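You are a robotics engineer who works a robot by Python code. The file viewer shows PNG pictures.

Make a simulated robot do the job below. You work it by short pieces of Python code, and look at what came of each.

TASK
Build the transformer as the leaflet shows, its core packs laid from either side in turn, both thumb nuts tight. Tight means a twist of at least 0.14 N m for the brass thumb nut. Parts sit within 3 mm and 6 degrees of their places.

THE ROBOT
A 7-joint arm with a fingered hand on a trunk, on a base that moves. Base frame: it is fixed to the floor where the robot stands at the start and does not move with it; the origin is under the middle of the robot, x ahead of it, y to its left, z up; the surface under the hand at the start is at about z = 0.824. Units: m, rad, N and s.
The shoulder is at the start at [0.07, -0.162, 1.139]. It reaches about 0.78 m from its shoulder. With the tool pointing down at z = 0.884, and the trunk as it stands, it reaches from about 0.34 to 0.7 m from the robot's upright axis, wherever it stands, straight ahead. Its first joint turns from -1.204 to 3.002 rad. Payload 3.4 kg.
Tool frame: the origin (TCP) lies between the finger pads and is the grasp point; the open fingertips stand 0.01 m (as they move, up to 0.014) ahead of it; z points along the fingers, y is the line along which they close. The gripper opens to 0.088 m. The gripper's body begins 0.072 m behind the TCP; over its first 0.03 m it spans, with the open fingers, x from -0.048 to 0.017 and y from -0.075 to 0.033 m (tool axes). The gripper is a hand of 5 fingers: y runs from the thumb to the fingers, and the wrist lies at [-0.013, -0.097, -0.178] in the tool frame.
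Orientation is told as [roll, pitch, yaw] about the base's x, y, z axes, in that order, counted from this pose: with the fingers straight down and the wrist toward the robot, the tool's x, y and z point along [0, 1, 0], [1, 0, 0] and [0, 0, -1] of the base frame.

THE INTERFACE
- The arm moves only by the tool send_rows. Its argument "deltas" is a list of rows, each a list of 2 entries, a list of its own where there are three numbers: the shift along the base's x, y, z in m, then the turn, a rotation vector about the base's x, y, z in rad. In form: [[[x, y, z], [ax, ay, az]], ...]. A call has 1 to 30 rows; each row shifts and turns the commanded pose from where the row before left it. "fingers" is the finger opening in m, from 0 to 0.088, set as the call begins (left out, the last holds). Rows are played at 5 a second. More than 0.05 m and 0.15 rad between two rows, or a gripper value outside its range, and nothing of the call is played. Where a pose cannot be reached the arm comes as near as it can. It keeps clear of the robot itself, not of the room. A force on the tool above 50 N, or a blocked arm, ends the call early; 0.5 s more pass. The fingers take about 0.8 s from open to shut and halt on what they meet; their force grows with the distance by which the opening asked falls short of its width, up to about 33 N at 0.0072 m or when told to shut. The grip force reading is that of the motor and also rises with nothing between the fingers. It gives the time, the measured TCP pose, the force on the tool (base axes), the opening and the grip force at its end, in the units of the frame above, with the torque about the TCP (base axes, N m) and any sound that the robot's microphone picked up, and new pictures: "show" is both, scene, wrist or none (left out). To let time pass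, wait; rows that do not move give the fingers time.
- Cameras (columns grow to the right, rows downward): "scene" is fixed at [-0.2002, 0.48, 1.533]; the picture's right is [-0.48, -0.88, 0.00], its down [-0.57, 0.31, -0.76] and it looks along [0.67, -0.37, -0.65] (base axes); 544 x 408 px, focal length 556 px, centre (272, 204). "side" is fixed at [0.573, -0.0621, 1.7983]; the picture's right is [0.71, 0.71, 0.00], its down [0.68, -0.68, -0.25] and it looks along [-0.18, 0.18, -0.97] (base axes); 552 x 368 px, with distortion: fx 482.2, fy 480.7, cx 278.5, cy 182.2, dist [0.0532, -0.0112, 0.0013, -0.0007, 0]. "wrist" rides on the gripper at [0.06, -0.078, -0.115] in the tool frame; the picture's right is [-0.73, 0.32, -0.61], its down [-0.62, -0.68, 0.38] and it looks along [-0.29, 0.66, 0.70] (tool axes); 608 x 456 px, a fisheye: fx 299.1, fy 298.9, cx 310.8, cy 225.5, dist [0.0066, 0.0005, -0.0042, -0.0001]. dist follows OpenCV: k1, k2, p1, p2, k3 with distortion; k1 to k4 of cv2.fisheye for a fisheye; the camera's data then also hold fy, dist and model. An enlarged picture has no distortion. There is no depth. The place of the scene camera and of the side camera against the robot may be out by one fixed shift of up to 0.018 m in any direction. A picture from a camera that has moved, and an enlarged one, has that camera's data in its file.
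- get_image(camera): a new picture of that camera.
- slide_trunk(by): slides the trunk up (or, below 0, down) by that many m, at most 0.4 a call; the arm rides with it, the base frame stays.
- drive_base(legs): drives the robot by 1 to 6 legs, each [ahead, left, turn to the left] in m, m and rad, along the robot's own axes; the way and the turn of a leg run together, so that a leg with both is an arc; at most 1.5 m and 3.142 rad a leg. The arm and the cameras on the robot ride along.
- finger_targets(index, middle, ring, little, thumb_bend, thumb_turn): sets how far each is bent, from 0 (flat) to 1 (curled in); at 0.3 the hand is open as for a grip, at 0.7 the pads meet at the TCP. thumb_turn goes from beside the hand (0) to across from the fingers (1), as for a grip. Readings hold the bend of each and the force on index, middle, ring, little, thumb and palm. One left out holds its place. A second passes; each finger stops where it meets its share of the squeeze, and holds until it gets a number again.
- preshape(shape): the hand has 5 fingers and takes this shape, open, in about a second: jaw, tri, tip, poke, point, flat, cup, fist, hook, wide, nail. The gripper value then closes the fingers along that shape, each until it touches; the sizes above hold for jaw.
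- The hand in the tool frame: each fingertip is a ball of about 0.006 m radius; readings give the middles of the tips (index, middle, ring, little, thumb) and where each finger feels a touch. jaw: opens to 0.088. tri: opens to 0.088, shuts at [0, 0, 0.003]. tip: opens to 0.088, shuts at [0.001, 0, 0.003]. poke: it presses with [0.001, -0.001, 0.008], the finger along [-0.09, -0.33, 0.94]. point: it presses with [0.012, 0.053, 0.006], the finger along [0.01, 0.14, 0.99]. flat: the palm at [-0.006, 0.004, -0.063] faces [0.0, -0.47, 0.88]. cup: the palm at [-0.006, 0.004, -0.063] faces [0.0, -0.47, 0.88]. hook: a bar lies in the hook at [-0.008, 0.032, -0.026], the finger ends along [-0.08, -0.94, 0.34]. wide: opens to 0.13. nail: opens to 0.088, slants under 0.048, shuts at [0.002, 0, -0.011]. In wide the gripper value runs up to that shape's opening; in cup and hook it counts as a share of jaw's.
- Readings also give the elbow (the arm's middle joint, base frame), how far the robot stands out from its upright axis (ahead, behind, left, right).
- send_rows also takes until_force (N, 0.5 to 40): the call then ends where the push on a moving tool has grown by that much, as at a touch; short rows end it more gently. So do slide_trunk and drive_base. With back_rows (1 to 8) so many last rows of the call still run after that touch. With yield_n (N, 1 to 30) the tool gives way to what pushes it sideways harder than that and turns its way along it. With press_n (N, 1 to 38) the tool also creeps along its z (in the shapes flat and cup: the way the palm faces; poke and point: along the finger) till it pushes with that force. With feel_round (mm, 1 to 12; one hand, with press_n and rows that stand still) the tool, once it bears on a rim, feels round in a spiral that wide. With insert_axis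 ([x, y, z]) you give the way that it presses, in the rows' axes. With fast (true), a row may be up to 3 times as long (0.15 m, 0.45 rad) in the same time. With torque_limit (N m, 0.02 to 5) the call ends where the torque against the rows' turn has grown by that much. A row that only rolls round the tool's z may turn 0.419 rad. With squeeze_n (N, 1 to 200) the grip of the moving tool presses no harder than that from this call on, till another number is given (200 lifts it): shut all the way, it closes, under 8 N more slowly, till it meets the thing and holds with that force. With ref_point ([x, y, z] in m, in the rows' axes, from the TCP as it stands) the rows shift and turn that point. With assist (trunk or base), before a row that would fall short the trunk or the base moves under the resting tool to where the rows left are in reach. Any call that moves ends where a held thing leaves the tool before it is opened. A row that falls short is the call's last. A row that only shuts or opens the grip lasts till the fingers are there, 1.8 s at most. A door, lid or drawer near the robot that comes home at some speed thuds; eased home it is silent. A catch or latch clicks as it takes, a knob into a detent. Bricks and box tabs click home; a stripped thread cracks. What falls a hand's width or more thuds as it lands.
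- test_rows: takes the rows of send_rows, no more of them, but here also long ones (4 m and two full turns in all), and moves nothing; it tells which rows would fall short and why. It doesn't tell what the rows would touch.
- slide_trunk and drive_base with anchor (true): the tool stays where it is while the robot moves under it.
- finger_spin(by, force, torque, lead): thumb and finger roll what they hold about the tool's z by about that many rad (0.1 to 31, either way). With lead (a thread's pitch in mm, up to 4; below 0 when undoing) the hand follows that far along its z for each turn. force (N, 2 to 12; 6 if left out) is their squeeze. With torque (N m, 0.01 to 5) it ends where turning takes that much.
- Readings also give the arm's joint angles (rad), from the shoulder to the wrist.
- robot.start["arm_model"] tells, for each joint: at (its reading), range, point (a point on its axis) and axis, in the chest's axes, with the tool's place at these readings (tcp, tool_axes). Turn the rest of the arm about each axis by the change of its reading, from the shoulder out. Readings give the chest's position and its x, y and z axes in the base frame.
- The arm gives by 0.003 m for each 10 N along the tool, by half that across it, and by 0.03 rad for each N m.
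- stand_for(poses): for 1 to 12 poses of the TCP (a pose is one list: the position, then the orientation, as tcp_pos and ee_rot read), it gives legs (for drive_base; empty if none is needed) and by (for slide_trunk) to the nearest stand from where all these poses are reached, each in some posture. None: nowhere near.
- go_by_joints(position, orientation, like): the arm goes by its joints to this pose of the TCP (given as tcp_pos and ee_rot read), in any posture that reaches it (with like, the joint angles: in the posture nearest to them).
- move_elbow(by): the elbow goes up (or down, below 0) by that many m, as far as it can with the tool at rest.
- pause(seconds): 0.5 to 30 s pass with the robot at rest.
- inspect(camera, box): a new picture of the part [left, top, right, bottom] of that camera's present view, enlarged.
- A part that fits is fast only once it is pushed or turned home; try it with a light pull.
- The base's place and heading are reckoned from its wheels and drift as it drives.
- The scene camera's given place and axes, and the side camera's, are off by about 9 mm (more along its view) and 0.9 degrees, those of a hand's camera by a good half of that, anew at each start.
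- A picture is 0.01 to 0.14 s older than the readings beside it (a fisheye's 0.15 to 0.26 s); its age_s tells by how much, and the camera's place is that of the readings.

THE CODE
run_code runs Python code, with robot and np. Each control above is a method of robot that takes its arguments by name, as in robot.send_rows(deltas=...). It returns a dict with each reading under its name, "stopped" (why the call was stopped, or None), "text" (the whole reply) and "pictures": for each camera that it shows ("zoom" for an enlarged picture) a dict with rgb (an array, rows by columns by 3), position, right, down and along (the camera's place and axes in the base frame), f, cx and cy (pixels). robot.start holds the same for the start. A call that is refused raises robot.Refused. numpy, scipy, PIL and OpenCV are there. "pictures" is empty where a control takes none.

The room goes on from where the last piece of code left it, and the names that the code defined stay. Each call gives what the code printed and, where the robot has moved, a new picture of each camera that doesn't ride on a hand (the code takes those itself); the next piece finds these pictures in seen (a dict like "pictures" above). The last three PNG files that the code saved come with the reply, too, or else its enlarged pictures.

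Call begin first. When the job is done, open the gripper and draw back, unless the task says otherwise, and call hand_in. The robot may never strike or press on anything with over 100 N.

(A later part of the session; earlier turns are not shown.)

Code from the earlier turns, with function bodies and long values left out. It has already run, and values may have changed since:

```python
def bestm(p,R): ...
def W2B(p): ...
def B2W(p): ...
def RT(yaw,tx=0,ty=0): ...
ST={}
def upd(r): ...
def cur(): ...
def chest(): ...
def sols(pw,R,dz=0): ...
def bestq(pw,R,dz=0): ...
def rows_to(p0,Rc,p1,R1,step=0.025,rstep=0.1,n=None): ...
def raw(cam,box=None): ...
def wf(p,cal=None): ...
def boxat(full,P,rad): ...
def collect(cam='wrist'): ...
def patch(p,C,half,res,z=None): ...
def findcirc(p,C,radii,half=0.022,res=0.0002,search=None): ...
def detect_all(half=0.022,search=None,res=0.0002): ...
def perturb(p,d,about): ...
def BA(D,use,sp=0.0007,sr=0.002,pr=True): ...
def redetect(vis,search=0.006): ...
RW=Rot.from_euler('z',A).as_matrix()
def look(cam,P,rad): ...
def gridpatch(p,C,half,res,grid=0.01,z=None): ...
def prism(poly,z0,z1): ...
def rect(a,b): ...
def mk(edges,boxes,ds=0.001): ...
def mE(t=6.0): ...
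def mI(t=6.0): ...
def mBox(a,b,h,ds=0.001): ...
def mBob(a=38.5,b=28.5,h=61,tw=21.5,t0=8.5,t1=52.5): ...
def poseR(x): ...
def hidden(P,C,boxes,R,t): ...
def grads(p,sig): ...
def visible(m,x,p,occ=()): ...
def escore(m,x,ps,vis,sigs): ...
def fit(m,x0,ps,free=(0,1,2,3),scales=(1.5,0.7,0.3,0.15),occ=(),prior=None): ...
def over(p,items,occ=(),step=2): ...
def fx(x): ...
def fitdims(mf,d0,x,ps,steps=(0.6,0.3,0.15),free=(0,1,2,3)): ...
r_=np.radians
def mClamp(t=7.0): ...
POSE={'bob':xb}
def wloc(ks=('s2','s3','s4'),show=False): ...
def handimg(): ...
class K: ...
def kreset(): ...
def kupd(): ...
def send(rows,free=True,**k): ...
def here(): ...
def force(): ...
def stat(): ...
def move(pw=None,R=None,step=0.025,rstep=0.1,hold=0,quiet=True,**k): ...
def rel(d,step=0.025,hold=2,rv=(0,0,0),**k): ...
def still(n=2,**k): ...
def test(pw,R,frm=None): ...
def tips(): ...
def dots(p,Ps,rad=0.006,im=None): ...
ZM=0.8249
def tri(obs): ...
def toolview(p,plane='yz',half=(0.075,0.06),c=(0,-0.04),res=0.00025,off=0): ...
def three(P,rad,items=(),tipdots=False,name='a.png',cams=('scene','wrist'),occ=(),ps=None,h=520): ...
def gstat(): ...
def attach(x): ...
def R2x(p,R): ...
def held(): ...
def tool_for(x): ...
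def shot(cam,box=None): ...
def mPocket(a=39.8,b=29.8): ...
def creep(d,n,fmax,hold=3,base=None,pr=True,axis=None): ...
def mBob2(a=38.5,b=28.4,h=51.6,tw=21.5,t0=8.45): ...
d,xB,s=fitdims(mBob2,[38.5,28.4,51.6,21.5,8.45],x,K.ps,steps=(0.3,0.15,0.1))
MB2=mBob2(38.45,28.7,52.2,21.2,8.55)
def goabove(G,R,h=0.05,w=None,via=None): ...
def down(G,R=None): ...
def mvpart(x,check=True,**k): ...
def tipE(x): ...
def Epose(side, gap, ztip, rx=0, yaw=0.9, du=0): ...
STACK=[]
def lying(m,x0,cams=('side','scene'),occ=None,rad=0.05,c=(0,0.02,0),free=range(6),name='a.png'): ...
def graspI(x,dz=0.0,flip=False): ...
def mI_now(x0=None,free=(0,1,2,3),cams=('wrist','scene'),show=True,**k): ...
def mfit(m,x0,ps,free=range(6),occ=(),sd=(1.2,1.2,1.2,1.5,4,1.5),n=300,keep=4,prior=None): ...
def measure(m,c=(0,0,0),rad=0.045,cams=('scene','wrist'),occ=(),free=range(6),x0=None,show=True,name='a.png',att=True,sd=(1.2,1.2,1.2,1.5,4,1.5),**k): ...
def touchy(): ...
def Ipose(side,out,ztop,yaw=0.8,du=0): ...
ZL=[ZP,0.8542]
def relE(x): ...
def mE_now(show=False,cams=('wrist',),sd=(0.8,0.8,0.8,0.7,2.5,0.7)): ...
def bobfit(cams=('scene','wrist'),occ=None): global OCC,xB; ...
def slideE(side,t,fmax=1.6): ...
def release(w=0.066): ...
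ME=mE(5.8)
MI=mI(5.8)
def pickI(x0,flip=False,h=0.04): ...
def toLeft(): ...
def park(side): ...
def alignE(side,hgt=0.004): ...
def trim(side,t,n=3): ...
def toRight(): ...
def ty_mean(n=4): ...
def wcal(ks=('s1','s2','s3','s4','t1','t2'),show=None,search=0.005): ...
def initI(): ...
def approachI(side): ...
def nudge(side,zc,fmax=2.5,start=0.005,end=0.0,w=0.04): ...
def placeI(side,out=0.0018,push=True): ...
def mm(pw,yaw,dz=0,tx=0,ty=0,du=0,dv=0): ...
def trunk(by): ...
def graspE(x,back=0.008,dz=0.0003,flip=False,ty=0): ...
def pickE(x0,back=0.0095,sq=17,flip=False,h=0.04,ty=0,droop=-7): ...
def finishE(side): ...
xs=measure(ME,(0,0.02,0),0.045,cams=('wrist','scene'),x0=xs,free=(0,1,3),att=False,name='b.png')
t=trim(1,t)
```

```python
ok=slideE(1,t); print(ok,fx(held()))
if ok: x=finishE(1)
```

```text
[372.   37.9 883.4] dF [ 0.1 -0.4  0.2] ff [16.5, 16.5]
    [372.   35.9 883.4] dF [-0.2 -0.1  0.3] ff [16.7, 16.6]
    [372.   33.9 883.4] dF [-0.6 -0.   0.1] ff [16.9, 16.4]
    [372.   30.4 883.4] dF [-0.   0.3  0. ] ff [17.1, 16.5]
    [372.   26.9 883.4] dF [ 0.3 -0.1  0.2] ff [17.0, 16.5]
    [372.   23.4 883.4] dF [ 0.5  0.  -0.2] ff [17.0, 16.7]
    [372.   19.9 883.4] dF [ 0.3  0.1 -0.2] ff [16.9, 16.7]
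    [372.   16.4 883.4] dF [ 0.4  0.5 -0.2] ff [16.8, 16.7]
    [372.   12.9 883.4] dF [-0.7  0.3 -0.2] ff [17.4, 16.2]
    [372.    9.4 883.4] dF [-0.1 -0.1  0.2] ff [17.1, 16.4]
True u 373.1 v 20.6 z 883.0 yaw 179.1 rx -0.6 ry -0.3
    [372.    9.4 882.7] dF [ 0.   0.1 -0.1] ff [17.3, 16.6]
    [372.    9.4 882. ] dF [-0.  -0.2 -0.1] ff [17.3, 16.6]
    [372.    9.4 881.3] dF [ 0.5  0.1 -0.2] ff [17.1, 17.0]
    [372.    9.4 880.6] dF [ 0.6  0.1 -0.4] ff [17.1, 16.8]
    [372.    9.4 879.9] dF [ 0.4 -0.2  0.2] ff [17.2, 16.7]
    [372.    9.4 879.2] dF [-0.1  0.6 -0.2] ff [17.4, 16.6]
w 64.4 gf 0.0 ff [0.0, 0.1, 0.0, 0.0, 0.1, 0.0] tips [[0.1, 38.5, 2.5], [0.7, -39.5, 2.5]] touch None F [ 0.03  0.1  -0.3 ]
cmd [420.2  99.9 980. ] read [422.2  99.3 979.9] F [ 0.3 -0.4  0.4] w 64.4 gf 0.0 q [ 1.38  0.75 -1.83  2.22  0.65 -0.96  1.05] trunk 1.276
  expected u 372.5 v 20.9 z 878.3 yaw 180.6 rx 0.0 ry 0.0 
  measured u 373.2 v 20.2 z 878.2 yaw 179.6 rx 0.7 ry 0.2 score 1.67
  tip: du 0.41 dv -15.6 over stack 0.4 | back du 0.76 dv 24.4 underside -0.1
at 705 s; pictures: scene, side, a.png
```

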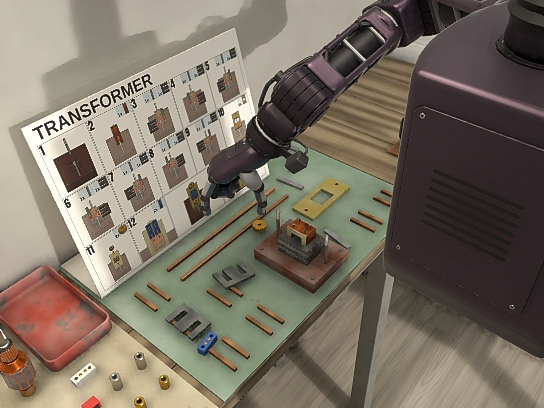

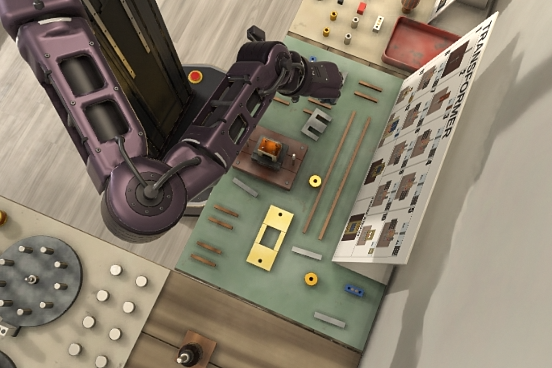

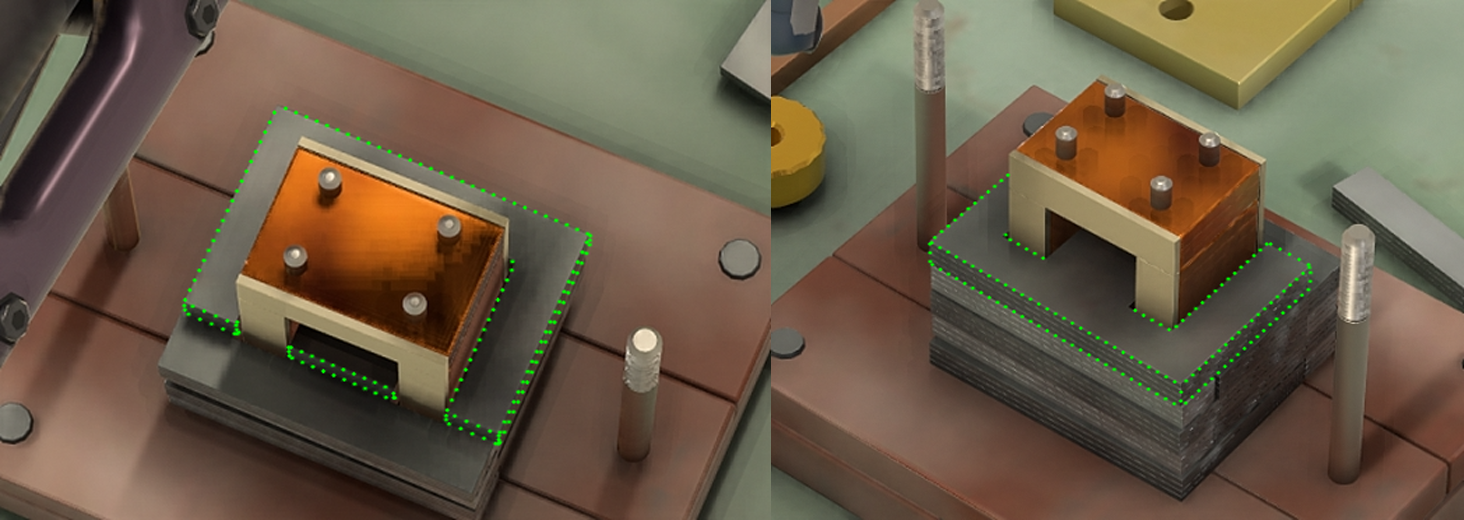

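```python
STACK.append((ME,x)); ZL.append(0.8783); OCC=[(MB2,xB)]+STACK
move((0.44,-0.05,1.04),RT(70)); trunk(-0.07)
upd(robot.preshape(shape='nail')); still(5,fingers=0.021); gstat()
def tipmid(): return np.array(ST['fingertips'])[[0,4]].mean(0)
xi=POSE['I2']; R=RT(np.degrees(xi[3])+90); c=xi[:3]+poseR(xi)@[-0.003,0,0]
G=c-(RW.T@R)@[tipmid()[0],tipmid()[1],0]; G[2]=ZM+0.006
goabove(G,R,0.10); goabove(G,R,0.04); down(G)
ps=three(c,0.06,[(MI,xi)],True,cams=('scene','wrist'),h=600)
```

```text
trunk 1.213
w 21.2 gf 0.1 ff [0.1, 0.0, 0.0, 0.0, 0.1, 0.0] tips [[2.0, 15.7, -11.0], [1.9, -16.8, -12.6]] touch None F [0.03 0.13 0.06]
cmd [ 515.5 -155.2  831.1] read [ 515.5 -155.   832.3] F [-0.2  0.2 -0.2] w 21.2 gf 0.1 q [ 1.25  0.75 -1.79  0.78  2.4  -1.25 -1.94] trunk 1.21
at 719 s; pictures: scene, side, a.png
```

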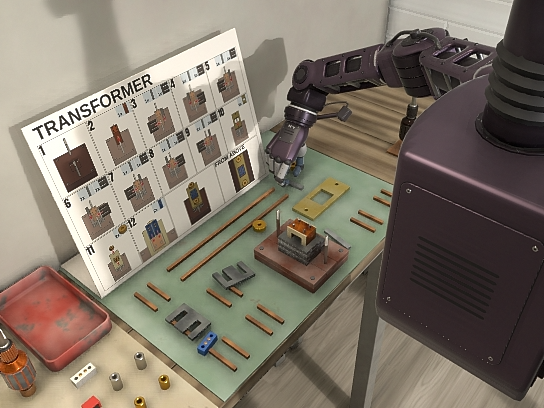

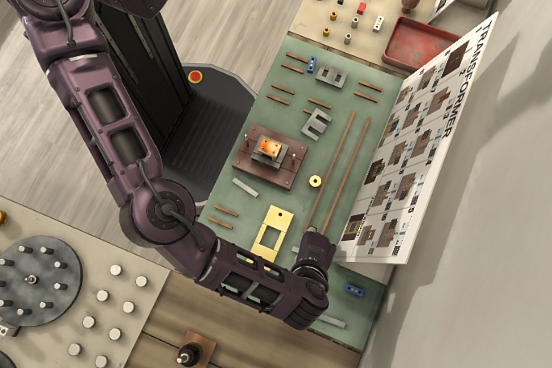

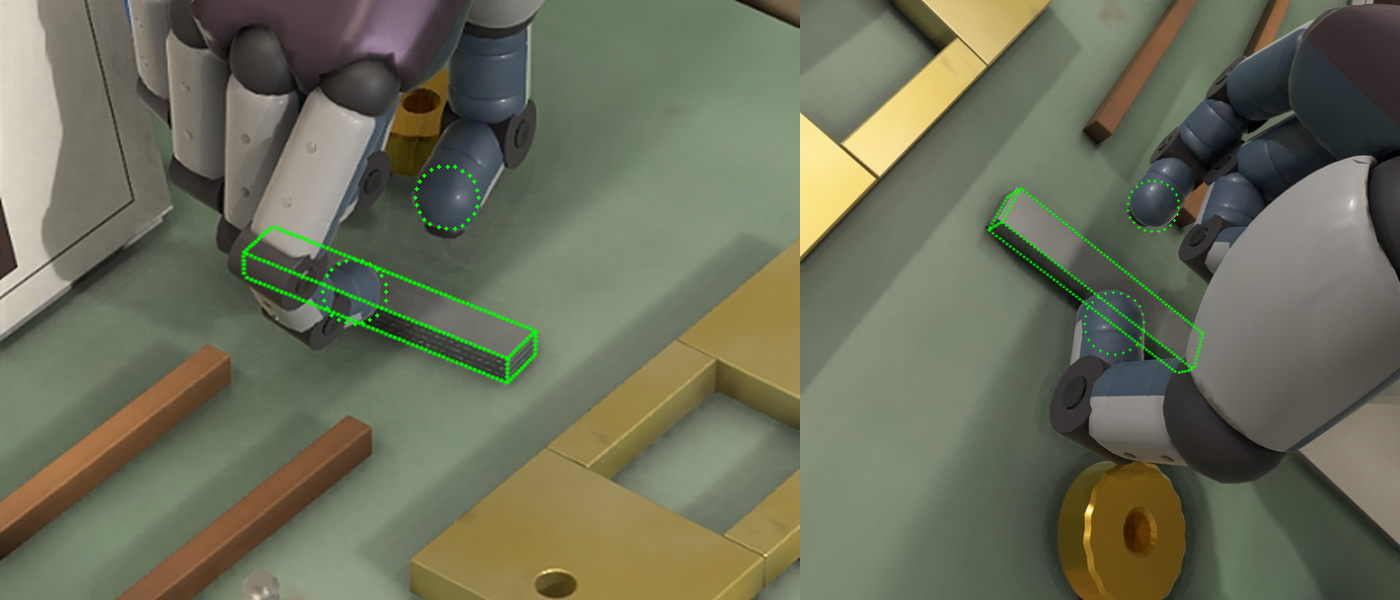

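```python
def nailpick(sq=6):
    move((here()[0],here()[1],ZM-0.0015),step=0.002,hold=4); creep((0,0,-0.0008),8,1.5); gstat()
    still(8,fingers=0.0,squeeze_n=sq,press_n=3); gstat(); stat()
    rel((0,0,0.016),step=0.004,hold=4); gstat()
nailpick()
x0=xi.copy(); x0[2]+=0.016
x=measure(MI,(0,0,0),0.05,x0=x0,sd=(1.5,1.5,2,2,8,3)); print(K.hp)
```

```text
[ 515.5 -155.2  822.7] dF [-0.8  0.2  0.2] ff [0.1, 0.1]
    [ 515.5 -155.2  821.9] dF [0.1 0.4 0.2] ff [0.0, 0.0]
    [ 515.5 -155.2  821.1] dF [0.  0.2 0.2] ff [0.0, 0.0]
    [ 515.5 -155.2  820.3] dF [-0.3 -0.3  0. ] ff [0.0, 0.0]
    [ 515.5 -155.2  819.5] dF [ 0.1 -0.  -0.2] ff [0.1, 0.1]
    [ 515.5 -155.2  818.7] dF [-0.   0.2  0.1] ff [0.1, 0.1]
    [ 515.5 -155.2  817.9] dF [-0.3  0.4  0.2] ff [0.2, 0.0]
    [ 515.5 -155.2  817.1] dF [-0.4  0.3  3. ] ff [2.2, 0.7]
w 22.0 gf 0.1 ff [2.2, 0.0, 0.0, 0.1, 0.7, 0.0] tips [[2.0, 15.7, -11.0], [1.9, -16.8, -12.6]] touch [[0.0053, 0.0134, -0.0055], None, None, None, [0.0011, -0.016, -0.0046]] F [-0.23  0.15  3.04]
w 5.4 gf 6.0 ff [8.6, 0.0, 0.1, 0.1, 6.5, 0.1] tips [[3.2, 5.3, -11.8], [2.5, -13.7, -11.4]] touch [[0.0017, 0.0028, -0.007], None, None, None, [0.0015, -0.0089, -0.0093]] F [-0.02  0.47  3.08]
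cmd [ 516.  -155.7  818.6] read [ 516.  -155.7  818.6] F [-0.   0.5  3.1] w 5.4 gf 6.0 q [ 1.21  0.72 -1.77  0.72  2.41 -1.25 -1.98] trunk 1.21
w 4.6 gf 5.9 ff [5.2, 0.1, 0.0, 0.0, 5.1, 0.0] tips [[3.0, 4.6, -9.9], [2.3, -12.4, -11.7]] touch [[0.0021, 0.0017, -0.0095], None, None, None, [0.0018, -0.0086, -0.0098]] F [-0.22  0.15  0.08]
  expected u 516.6 v -155.7 z 846.5 yaw 5.6 rx 0.0 ry 0.0 
  measured u 516.1 v -158.1 z 844.4 yaw 6.6 rx -4.3 ry -1.2 score 1.03
[-0.0003 -0.0032 -0.011 ]
at 732 s; pictures: scene, side, a.png
```

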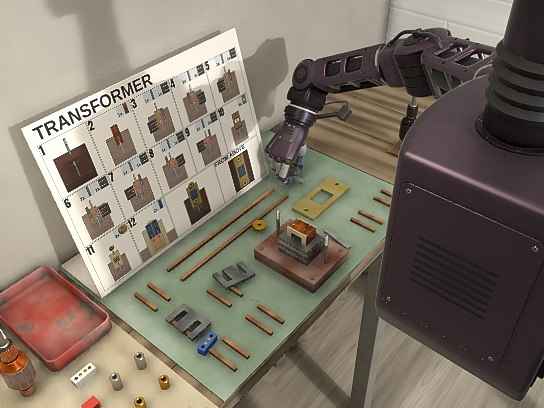

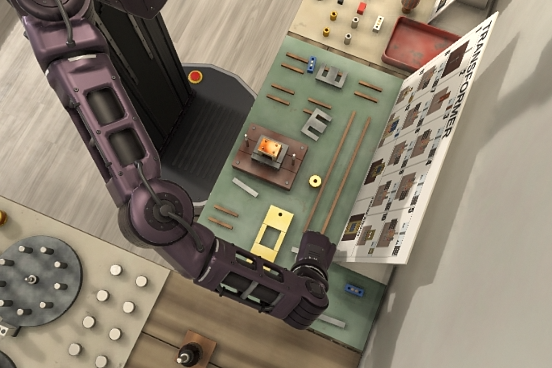

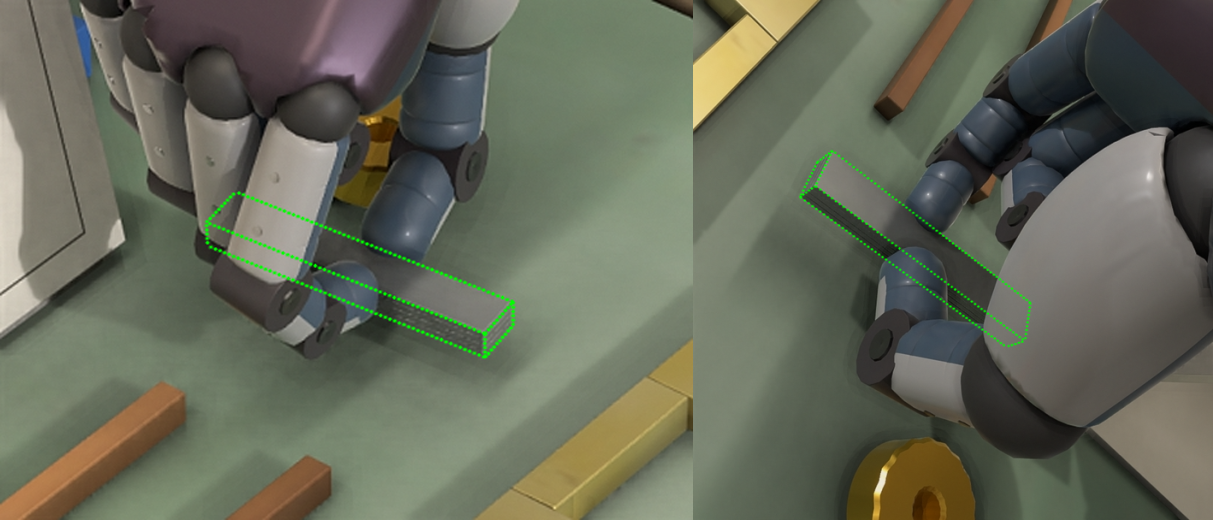

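```python
rel((0,0,0.012),step=0.006,hold=0); mvpart([0.513,-0.07,0.858,0],step=0.015); mvpart([0.513,-0.07,0.8415,0],step=0.006,hold=4)
creep((0,0,-0.0008),9,1.0); xs=held(); print(fx(xs))
still(3,fingers=0.0,squeeze_n=2); still(5,fingers=0.02); gstat()
rel((0,0,0.03),step=0.006,hold=0); move((0.47,-0.09,0.93),RT(50)); move((0.44,-0.12,0.96),RT(20),hold=3,quiet=False)
upd(robot.preshape(shape='tip'))
xs[2]=0.8372; xs[4:]=0
POSE['I2']=measure(MI,(0,0,0),0.045,cams=('side','scene'),x0=xs,free=(0,1,2,3),att=False,sd=(2,2,0.5,3,1,1))
```

```text
[512.8 -66.  830.1] dF [-0.1 -0.   0.4] ff [5.5, 5.7]
    [512.8 -66.  829.3] dF [-0.3  0.9  0.1] ff [5.4, 5.7]
    [512.8 -66.  828.5] dF [-0.2  0.4  0.3] ff [5.4, 5.7]
    [512.8 -66.  827.7] dF [0.1 0.1 0.1] ff [6.1, 6.3]
    [512.8 -66.  826.9] dF [-0.   0.1  1.2] ff [5.1, 5.0]
u 513.3 v -70.1 z 837.6 yaw -0.0 rx -0.0 ry 0.0
w 20.3 gf 0.0 ff [0.0, 0.0, 0.0, 0.0, 0.1, 0.1] tips [[2.2, 15.8, -9.5], [1.9, -16.7, -10.5]] touch None F [-0.18 -0.04  0.18]
cmd [ 440.  -120.2  960. ] read [ 439.9 -121.2  960. ] F [-0.4 -0.   0.1] w 20.3 gf 0.1 q [ 1.8   1.36 -2.11  2.18  1.02 -0.74  0.68] trunk 1.208
  expected u 513.3 v -70.1 z 837.2 yaw -0.0 rx 0.0 ry 0.0 
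  measured u 512.8 v -71.8 z 837.4 yaw -3.6 rx 0.0 ry 0.0 score 2.22
at 753 s; pictures: scene, side, a.png
```

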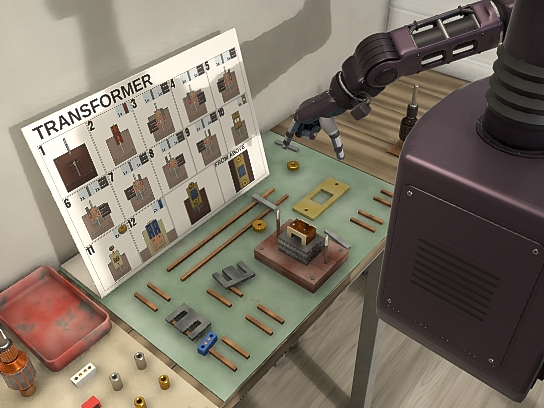

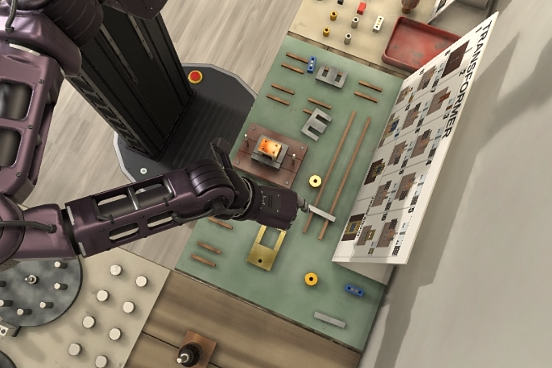

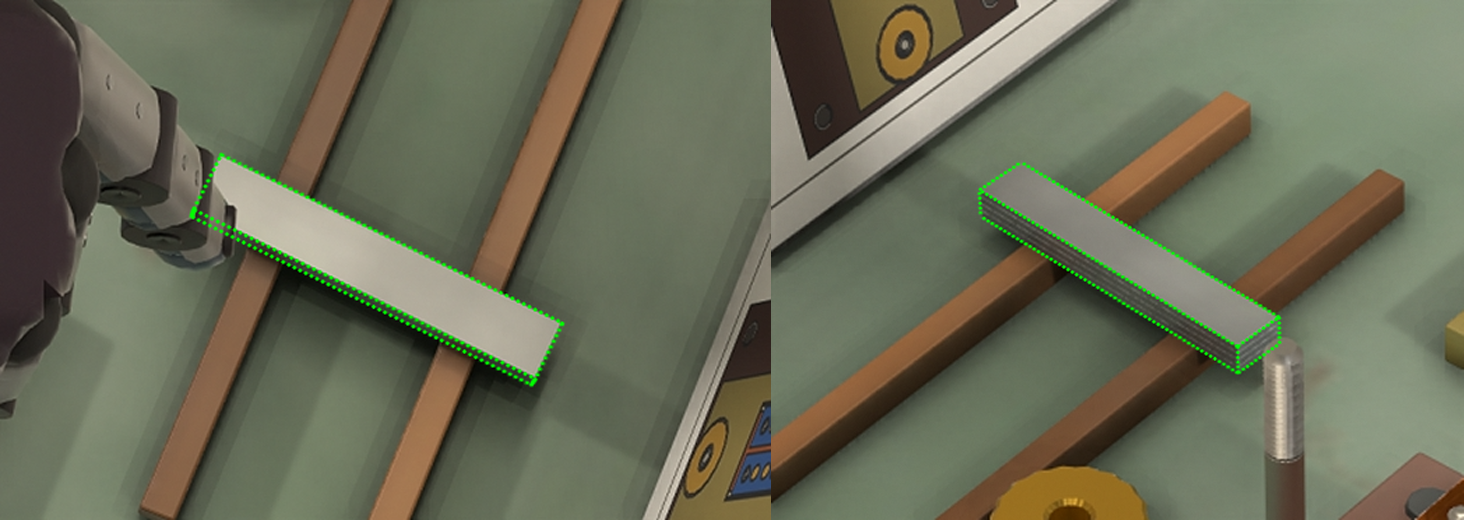

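```python
def dragI(xi,path,sq=4):
    G,R=graspI(xi); G[2]=ZM+0.0125
    goabove(G,R,0.08,w=0.071); goabove(G,R,0.04); down(G)
    creep((0,0,-0.0008),7,0.9); rel((0,0,0.0012),hold=2,free=False)
    still(3,fingers=0.065); still(8,fingers=0.0,squeeze_n=sq); gstat(); attach(xi)
    for u,v,yw in path:
        x=held(); p,R=tool_for(np.array([u,v,x[2],r_(yw),x[4],x[5]])); p[2]=here()[2]
        t=test(p,R); assert t.startswith('every'),t
        move(p,R,step=0.006,rstep=0.05,hold=2,free=False); gstat()
    still(5,fingers=0.068); x=held(); rel((0,0,0.04),step=0.008,hold=0); return x
move((0.52,-0.22,0.95),RT(10),fingers=0.071)
xs=dragI(POSE['I3'],[(0.56,-0.25,0),(0.525,-0.25,-10),(0.505,-0.245,-35)])
move((0.44,-0.12,0.96),RT(20),hold=3,quiet=False)
xs[2]=0.8306; xs[4:]=0
POSE['I3']=measure(MI,(0,0,0),0.05,cams=('side','scene'),x0=xs,free=(0,1,3),att=False,sd=(2.5,2.5,0.5,4,1,1))
```

```text
cmd [ 604.4 -254.7  837.4] read [ 604.6 -255.6  837.8] F [-0.4 -0.  -0.1] w 72.8 gf 0.1 q [ 1.29  0.86 -1.92  0.93  1.82 -0.38 -0.08] trunk 1.219
    [ 604.4 -254.7  836.6] dF [ 0.4 -0.  -0.2] ff [0.0, 0.0]
    [ 604.4 -254.7  835.8] dF [ 0.5  0.1 -0.1] ff [0.0, 0.0]
    [ 604.4 -254.7  835. ] dF [0.3 0.1 0.1] ff [0.0, 0.0]
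    [ 604.4 -254.7  834.2] dF [ 0.1 -0.   0.2] ff [0.0, 0.0]
    [ 604.4 -254.7  833.4] dF [0.8 0.1 0.7] ff [0.7, 0.4]
    [ 604.4 -254.7  832.6] dF [ 0.  -0.1  1.3] ff [0.6, 0.3]
  NOTE ['stopped in row 3: the held thing left the tool; the commanded pose is now the measured one']
  STOPPED: stopped in row 3: the held thing left the tool; the commanded pose is now the measured one
w 54.5 gf 4.4 ff [3.8, 0.1, 0.0, 0.0, 3.6, 0.1] tips [[0.0, 32.8, 2.9], [0.1, -35.1, 2.3]] touch [[-0.0001, 0.0287, 0.0041], None, None, None, [-0.0001, -0.0317, 0.0045]] F [-0.16  0.23  0.55]
w 54.4 gf 3.7 ff [3.8, 0.0, 0.0, 0.0, 3.9, 0.0] tips [[0.0, 32.8, 2.9], [1.4, -34.4, 2.0]] touch [[-0.0002, 0.0298, 0.0043], None, None, None, [0.001, -0.0313, 0.0042]] F [ 0.17 -0.12  0.74]
w 53.0 gf 4.1 ff [3.2, 0.0, 0.0, 0.0, 3.1, 0.0] tips [[0.6, 32.0, 3.1], [0.2, -34.5, 1.8]] touch [[0.0, 0.0281, 0.0053], None, None, None, [-0.0005, -0.0325, 0.0064]] F [0.42 0.31 1.59]
w 43.3 gf 4.2 ff [5.9, 0.0, 0.1, 0.0, 2.2, 0.0] tips [[-0.3, 28.2, 4.4], [-1.0, -27.5, 2.1]] touch [[-0.0008, 0.028, 0.0079], None, None, None, [-0.0042, -0.0303, 0.0093]] F [1.3  0.16 4.84]
cmd [ 440.2 -120.1  959.6] read [ 441.  -120.5  958.4] F [-0.2 -0.   0. ] w 71.5 gf 0.1 q [ 1.42  1.37 -1.72  2.16  1.   -0.78  0.64] trunk 1.219
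  expected u 505.2 v -245.5 z 830.6 yaw -35.1 rx 0.0 ry 0.0 
  measured u 506.0 v -244.1 z 830.6 yaw -34.2 rx 0.0 ry 0.0 score 2.04
at 786 s; pictures: scene, side, a.png
```

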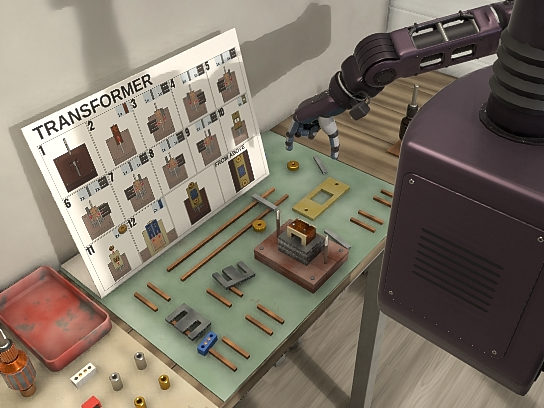

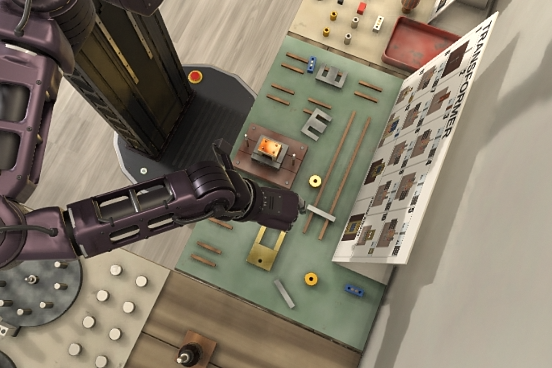

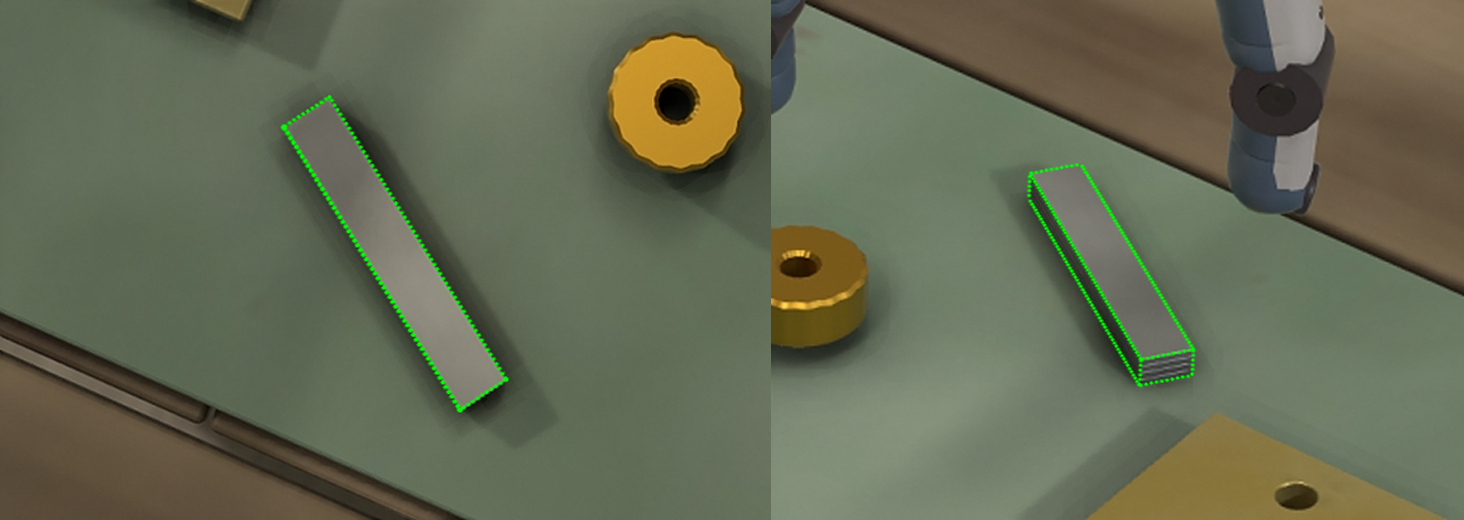

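```python
def nailpick(sq=6):
    move((here()[0],here()[1],ZM-0.003),step=0.002,hold=4); creep((0,0,-0.0008),9,1.5,pr=False); gstat()
    still(8,fingers=0.0,squeeze_n=sq,press_n=3); gstat(); stat()
    rel((0,0,0.016),step=0.004,hold=4); gstat()
def nailI(xi,sg=1,along=0.0):
    if ST['shape']!='nail': upd(robot.preshape(shape='nail'))
    still(5,fingers=0.021)
    R=RT(np.degrees(xi[3])+90*sg); c=xi[:3]+poseR(xi)@[along,0,0]
    G=c-(RW.T@R)@[tipmid()[0],tipmid()[1],0]; G[2]=ZM+0.006
    goabove(G,R,0.11); goabove(G,R,0.04); down(G); nailpick()
    assert 0.002<ST['grip_width']<0.011
    x0=xi.copy(); x0[2]+=0.014; x0[:3]+=(RW.T@R)@[0,-0.0025,0]
    x=measure(MI,(0,0,0),0.05,x0=x0,sd=(1.5,1.5,2,2,6,3),name='b.png'); print(K.hp); return x
def toRails(v,key):
    mvpart([0.513,v,0.86,0],step=0.015); mvpart([0.513,v,0.8415,0],step=0.006,hold=4)
    creep((0,0,-0.0008),10,1.0,pr=False); xs=held(); print(fx(xs))
    still(3,fingers=0.0,squeeze_n=2); still(5,fingers=0.02); gstat()
    rel((0,0,0.03),step=0.006,hold=0); rel((-0.02,0,0.09),hold=0); move((0.44,-0.12,0.97),RT(40),hold=3,quiet=False)
    xs[2]=0.8372; xs[4:]=0
    POSE[key]=measure(MI,(0,0,0),0.045,cams=('side','scene'),x0=xs,free=(0,1,2,3),att=False,sd=(2,2,0.5,3,1,1))
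x=nailI(POSE['I3'])
rel((0,0,0.03),step=0.008,hold=0); mvpart([0.49,-0.18,0.95,r_(-25)]); mvpart([0.49,0.09,0.95,r_(-5)]); toRails(0.09,'I3')
```

```text
cmd [ 507.9 -245.3  830.7] read [ 507.8 -247.3  829.6] F [-0.1  0.2 -0. ] w 20.5 gf 0.1 q [ 1.05  1.01 -1.5   0.93  2.31 -0.92 -1.5 ] trunk 1.218
w 20.9 gf 0.1 ff [4.0, 0.1, 0.1, 0.0, 0.0, 0.1] tips [[2.3, 16.5, -11.3], [2.0, -17.1, -11.9]] touch [[0.0051, 0.0135, -0.0057], None, None, None, None] F [0.66 0.57 3.95]
w 6.9 gf 6.1 ff [7.2, 0.0, 0.0, 0.1, 4.6, 0.0] tips [[3.1, 7.8, -10.8], [1.7, -12.1, -12.4]] touch [[0.0033, 0.0054, -0.0079], None, None, None, [0.0019, -0.0072, -0.0098]] F [-0.11  0.45  2.82]
cmd [ 508.7 -245.1  818.7] read [ 508.7 -245.1  818.7] F [-0.1  0.5  2.8] w 6.9 gf 6.1 q [ 1.07  1.   -1.57  0.9   2.38 -0.91 -1.55] trunk 1.214
w 4.8 gf 6.4 ff [4.7, 0.1, 0.0, 0.1, 4.7, 0.0] tips [[2.6, 7.2, -10.0], [2.1, -11.8, -11.5]] touch [[0.0015, 0.0034, -0.0075], None, None, None, [0.0021, -0.0075, -0.01]] F [ 0.16  0.   -0.19]
  expected u 504.6 v -246.1 z 844.6 yaw -34.2 rx 0.0 ry 0.0 
  measured u 504.2 v -245.4 z 845.3 yaw -32.6 rx -2.5 ry -2.4 score 1.21
[ 0.0032 -0.002  -0.011 ]
u 513.1 v 90.0 z 837.4 yaw -0.1 rx -0.0 ry -0.0
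w 20.0 gf 0.1 ff [0.0, 0.0, 0.0, 0.0, 0.0, 0.0] tips [[1.7, 16.4, -9.7], [0.7, -17.0, -10.7]] touch None F [-0.06  0.18  0.4 ]
cmd [ 439.9 -120.1  970. ] read [ 439.1 -121.1  969.6] F [ 0.2 -0.1  0.1] w 20.0 gf 0.0 q [ 1.51  1.38 -1.77  2.05  1.47 -0.7  -0.05] trunk 1.22
  expected u 513.1 v 90.0 z 837.2 yaw -0.1 rx 0.0 ry 0.0 
  measured u 512.9 v 90.2 z 837.1 yaw -1.0 rx 0.0 ry 0.0 score 2.16
at 831 s; pictures: scene, side, b.png, a.png
```

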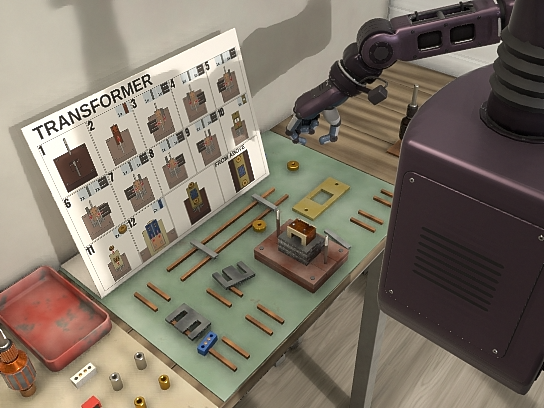

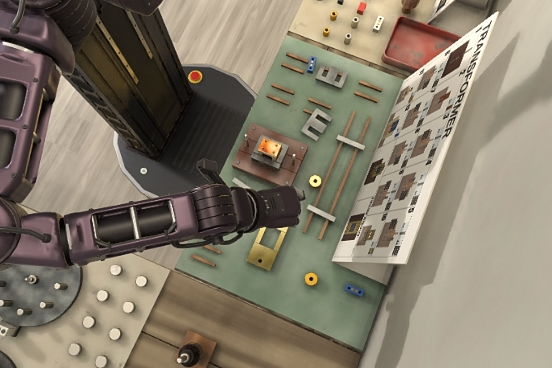

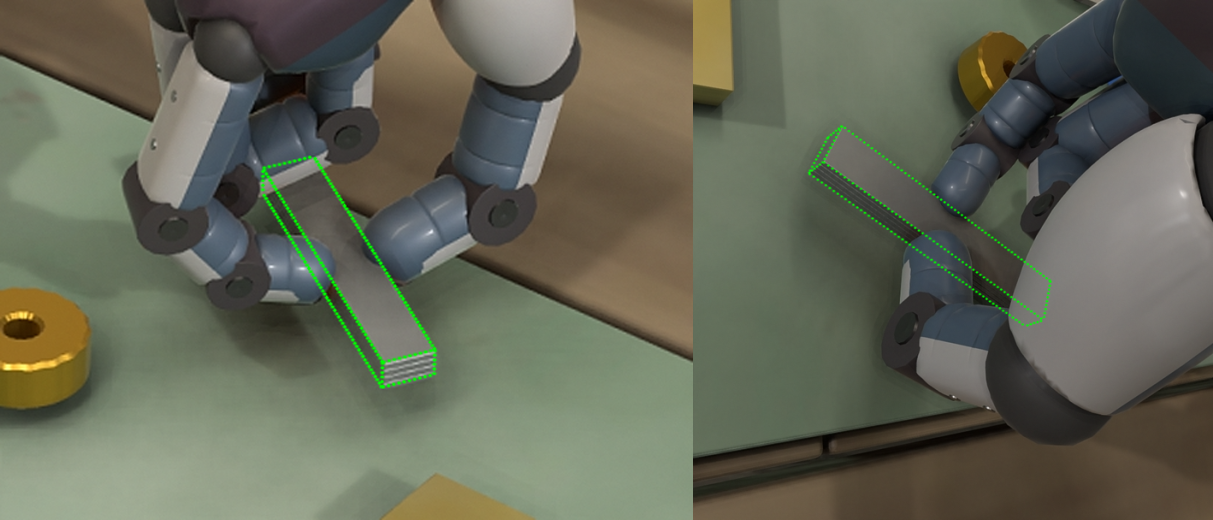

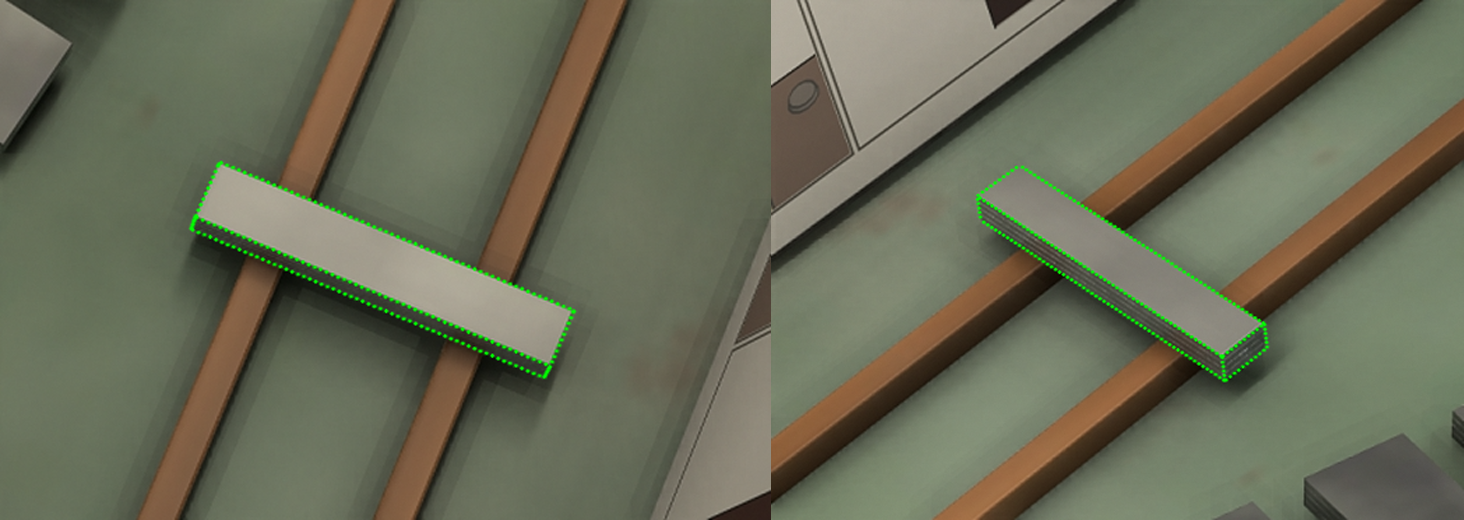

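```python
upd(robot.preshape(shape='tip')); trunk(0.07)
x=pickI(POSE['I2'])
rel((0,0,0.06),step=0.015,hold=0); mvpart([0.43,-0.07,0.935,0]); x=approachI(-1)
```

```text
trunk 1.2892
cmd [513.  -71.8 837.7] read [511.6 -71.7 838.5] F [-0.3  0.   0.4] w 71.0 gf 0.0 q [ 0.98  0.82 -1.71  1.61  0.33 -0.81  1.46] trunk 1.292
  expected u 512.8 v -71.8 z 837.4 yaw -3.6 rx 0.0 ry 0.0 
  measured u 514.4 v -71.1 z 836.4 yaw -3.9 rx 0.0 ry 0.0 score 1.81
  adjust [ 1.6  0.7 -0.9]
w 54.6 gf 7.9 ff [8.0, 0.0, 0.0, 0.0, 8.0, 0.0] tips [[0.2, 32.3, 2.8], [0.2, -35.8, 2.9]] touch [[-0.0005, 0.0282, 0.0031], None, None, None, [0.0005, -0.0325, 0.0026]] F [0.18 0.07 0.29]
w 54.6 gf 8.0 ff [8.0, 0.0, 0.1, 0.0, 8.0, 0.1] tips [[0.2, 32.3, 2.8], [0.2, -35.8, 2.9]] touch [[0.0001, 0.0282, 0.0037], None, None, None, [-0.001, -0.0318, 0.0033]] F [ 0.02  0.08 -0.11]
  expected u 514.3 v -71.1 z 848.8 yaw -3.9 rx 0.0 ry 0.0 
  measured u 514.8 v -68.7 z 853.9 yaw -6.3 rx 1.3 ry 3.4 score 1.05
[ 0.0026  0.0008 -0.0045]
cmd [372.5 -44.8 879. ] read [371.6 -44.1 880.4] F [ 0.1  0.  -0.3] w 53.1 gf 7.6 q [ 0.86  1.05 -1.8   2.22 -0.05 -1.13  1.62] trunk 1.291
  touch y [-2.1 -2.1 -2.3] tips y [-1.7 -1.7 -2. ]
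  wcal ['s1', 's2', 's3', 's4', 't2'] res [0.2  0.23 0.14 0.18 0.14] true-cmd [-1.   0.4  0.9] [-0.21 -0.03  0.02]
  expected u 369.4 v -44.5 z 879.9 yaw 3.5 rx -1.5 ry -3.3 
  measured u 369.7 v -45.3 z 877.4 yaw 3.7 rx -1.8 ry -4.2 score 1.67
[-0.0003 -0.003   0.0014]
at 854 s; pictures: scene, side, a.png, b.png
```

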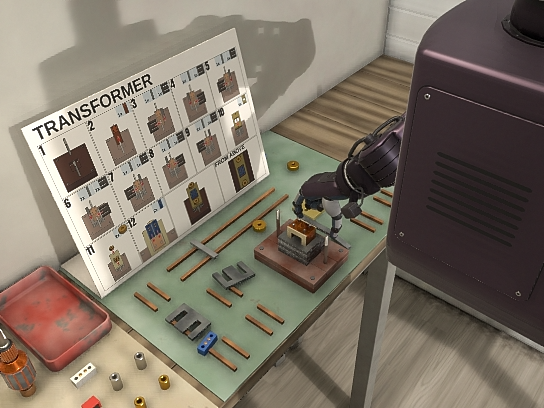

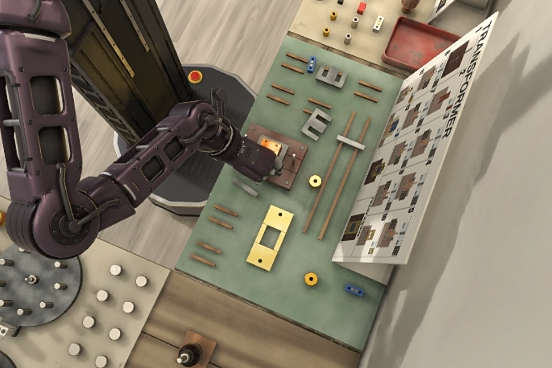

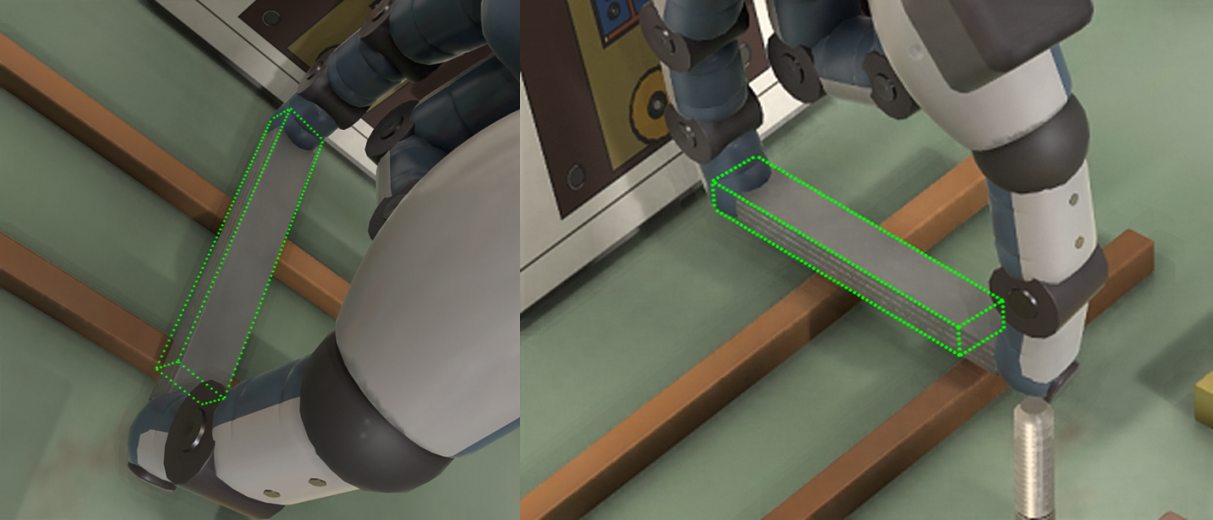

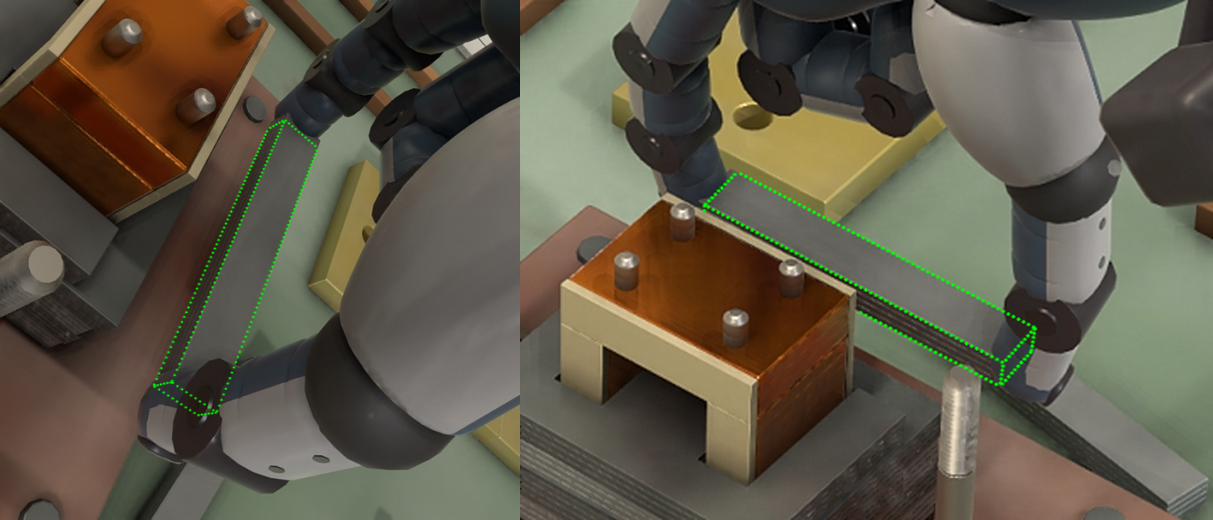

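```python
mvpart(Ipose(-1,0.015,ZL[-1]+0.005),step=0.004,hold=4); gstat(); wcal()
x=mI_now(free=range(6),occ=OCC,cams=('wrist','scene'),sd=(0.6,0.7,0.7,0.7,2,0.7),name='b.png'); print(K.hp)
assert ST['grip_width']>0.051 and abs(x[5])<r_(2)
x=placeI(-1,0.002)
```

```text
w 53.1 gf 8.1 ff [8.2, 0.0, 0.0, 0.0, 8.2, 0.0] tips [[0.2, 32.3, 2.8], [0.6, -36.4, 2.3]] touch [[-0.0004, 0.0275, 0.0025], None, None, None, [0.0013, -0.0317, 0.0019]] F [-0.16  0.15 -0.42]
  wcal ['s1', 's2', 's3', 's4', 't2'] res [0.09 0.27 0.11 0.48 0.23] true-cmd [-1.  -0.2 -0.7] [-0.14  0.11  0.15]
  expected u 373.1 v -39.2 z 883.2 yaw 0.8 rx -0.0 ry 0.0 
  measured u 373.4 v -39.1 z 883.1 yaw -0.1 rx -0.2 ry 2.1 score 1.61
[-0.0002 -0.0026  0.0016]
Traceback (most recent call last):
  File "code91", line 3, in <module>
    assert ST['grip_width']>0.051 and abs(x[5])<r_(2)
           ^^^^^^^^^^^^^^^^^^^^^^^^^^^^^^^^^^^^^^^^^^
AssertionError
at 856 s; pictures: scene, side, b.png
```

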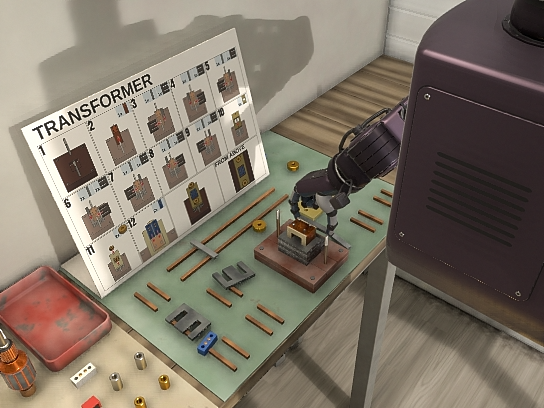

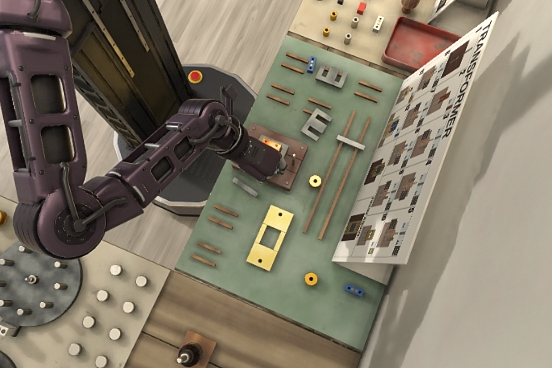

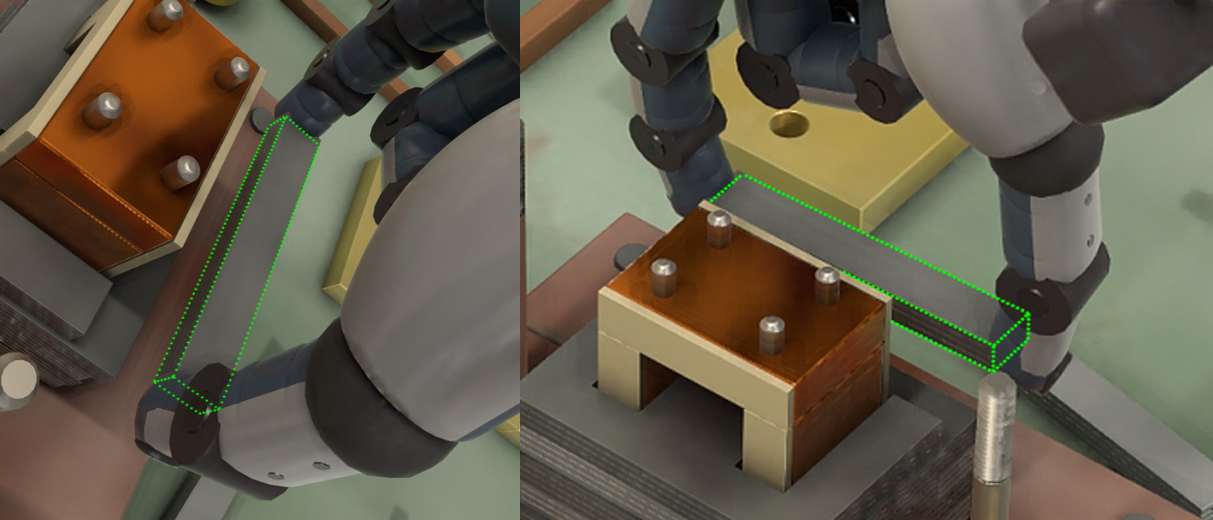

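```python
def placeI(side,out=0.0018,push=True,zo=0.003):
    mvpart(Ipose(side,0.008,ZL[-1]+0.0035),step=0.004,hold=0); mvpart(Ipose(side,out,ZL[-1]+0.0035),step=0.002,hold=5)
    creep((0,0,-0.0007),8,0.9,hold=4,pr=False); print(fx(held())); release()
    if push: nudge(side,ZL[-1]-zo)
    park(side)
    cams=('side','scene') if side>0 else ('side','scene','wrist')
    if side<0: wcal()
    return lying(MI,Ipose(side,0,ZL[-1]),cams=cams,c=(0,0,0),rad=0.045)
x=placeI(-1,0.002,zo=0.005)
```

```text
u 372.8 v -26.1 z 878.2 yaw 0.8 rx -0.0 ry -0.0
w 64.9 gf 0.0 ff [0.0, 0.1, 0.1, 0.0, 0.1, 0.0] tips [[-0.4, 39.0, 3.0], [-0.7, -39.5, 1.5]] touch None F [-0.07  0.02  0.15]
  wcal ['s1', 's3', 's4', 't1', 't2'] res [0.06 0.1  0.29 0.04 0.18] true-cmd [-0.1 -0.2  0.2] [-0.2   0.02  0.09]
    [372.9 -38.6 875.7] dF [ 0.1 -0.3 -0.4] ff [0.0, 0.1]
    [372.9 -37.5 875.7] dF [ 0.3 -0.  -0.1] ff [0.0, 0.1]
    [372.9 -36.5 875.7] dF [ 0.  -0.6  0. ] ff [0.3, 0.3]
    [372.9 -35.5 875.7] dF [-0.1 -0.3  0.1] ff [0.0, 0.1]
    [372.9 -34.4 875.7] dF [ 0.3 -0.2 -0.1] ff [0.6, 0.3]
ball at [ 0.3727 -0.0346  0.8733]
cmd [ 420.  -120.   960.1] read [ 420.5 -119.7  961.3] F [ 0.6  0.3 -0.2] w 39.3 gf 0.0 q [ 1.21  1.35 -1.76  2.13  0.69 -0.64  0.83] trunk 1.29
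  wcal ['s1', 's2', 's3', 's4', 't1', 't2'] res [0.05 0.23 0.03 0.12 0.05 0.09] true-cmd [ 0.1 -0.5  1.1] [ 0.03 -0.1   0.04]
  expected u 372.8 v -24.1 z 878.3 yaw 0.8 rx 0.0 ry 0.0 
  measured u 373.3 v -23.8 z 878.4 yaw 1.1 rx -1.6 ry 0.1 score 2.12
at 881 s; pictures: scene, side, a.png
```

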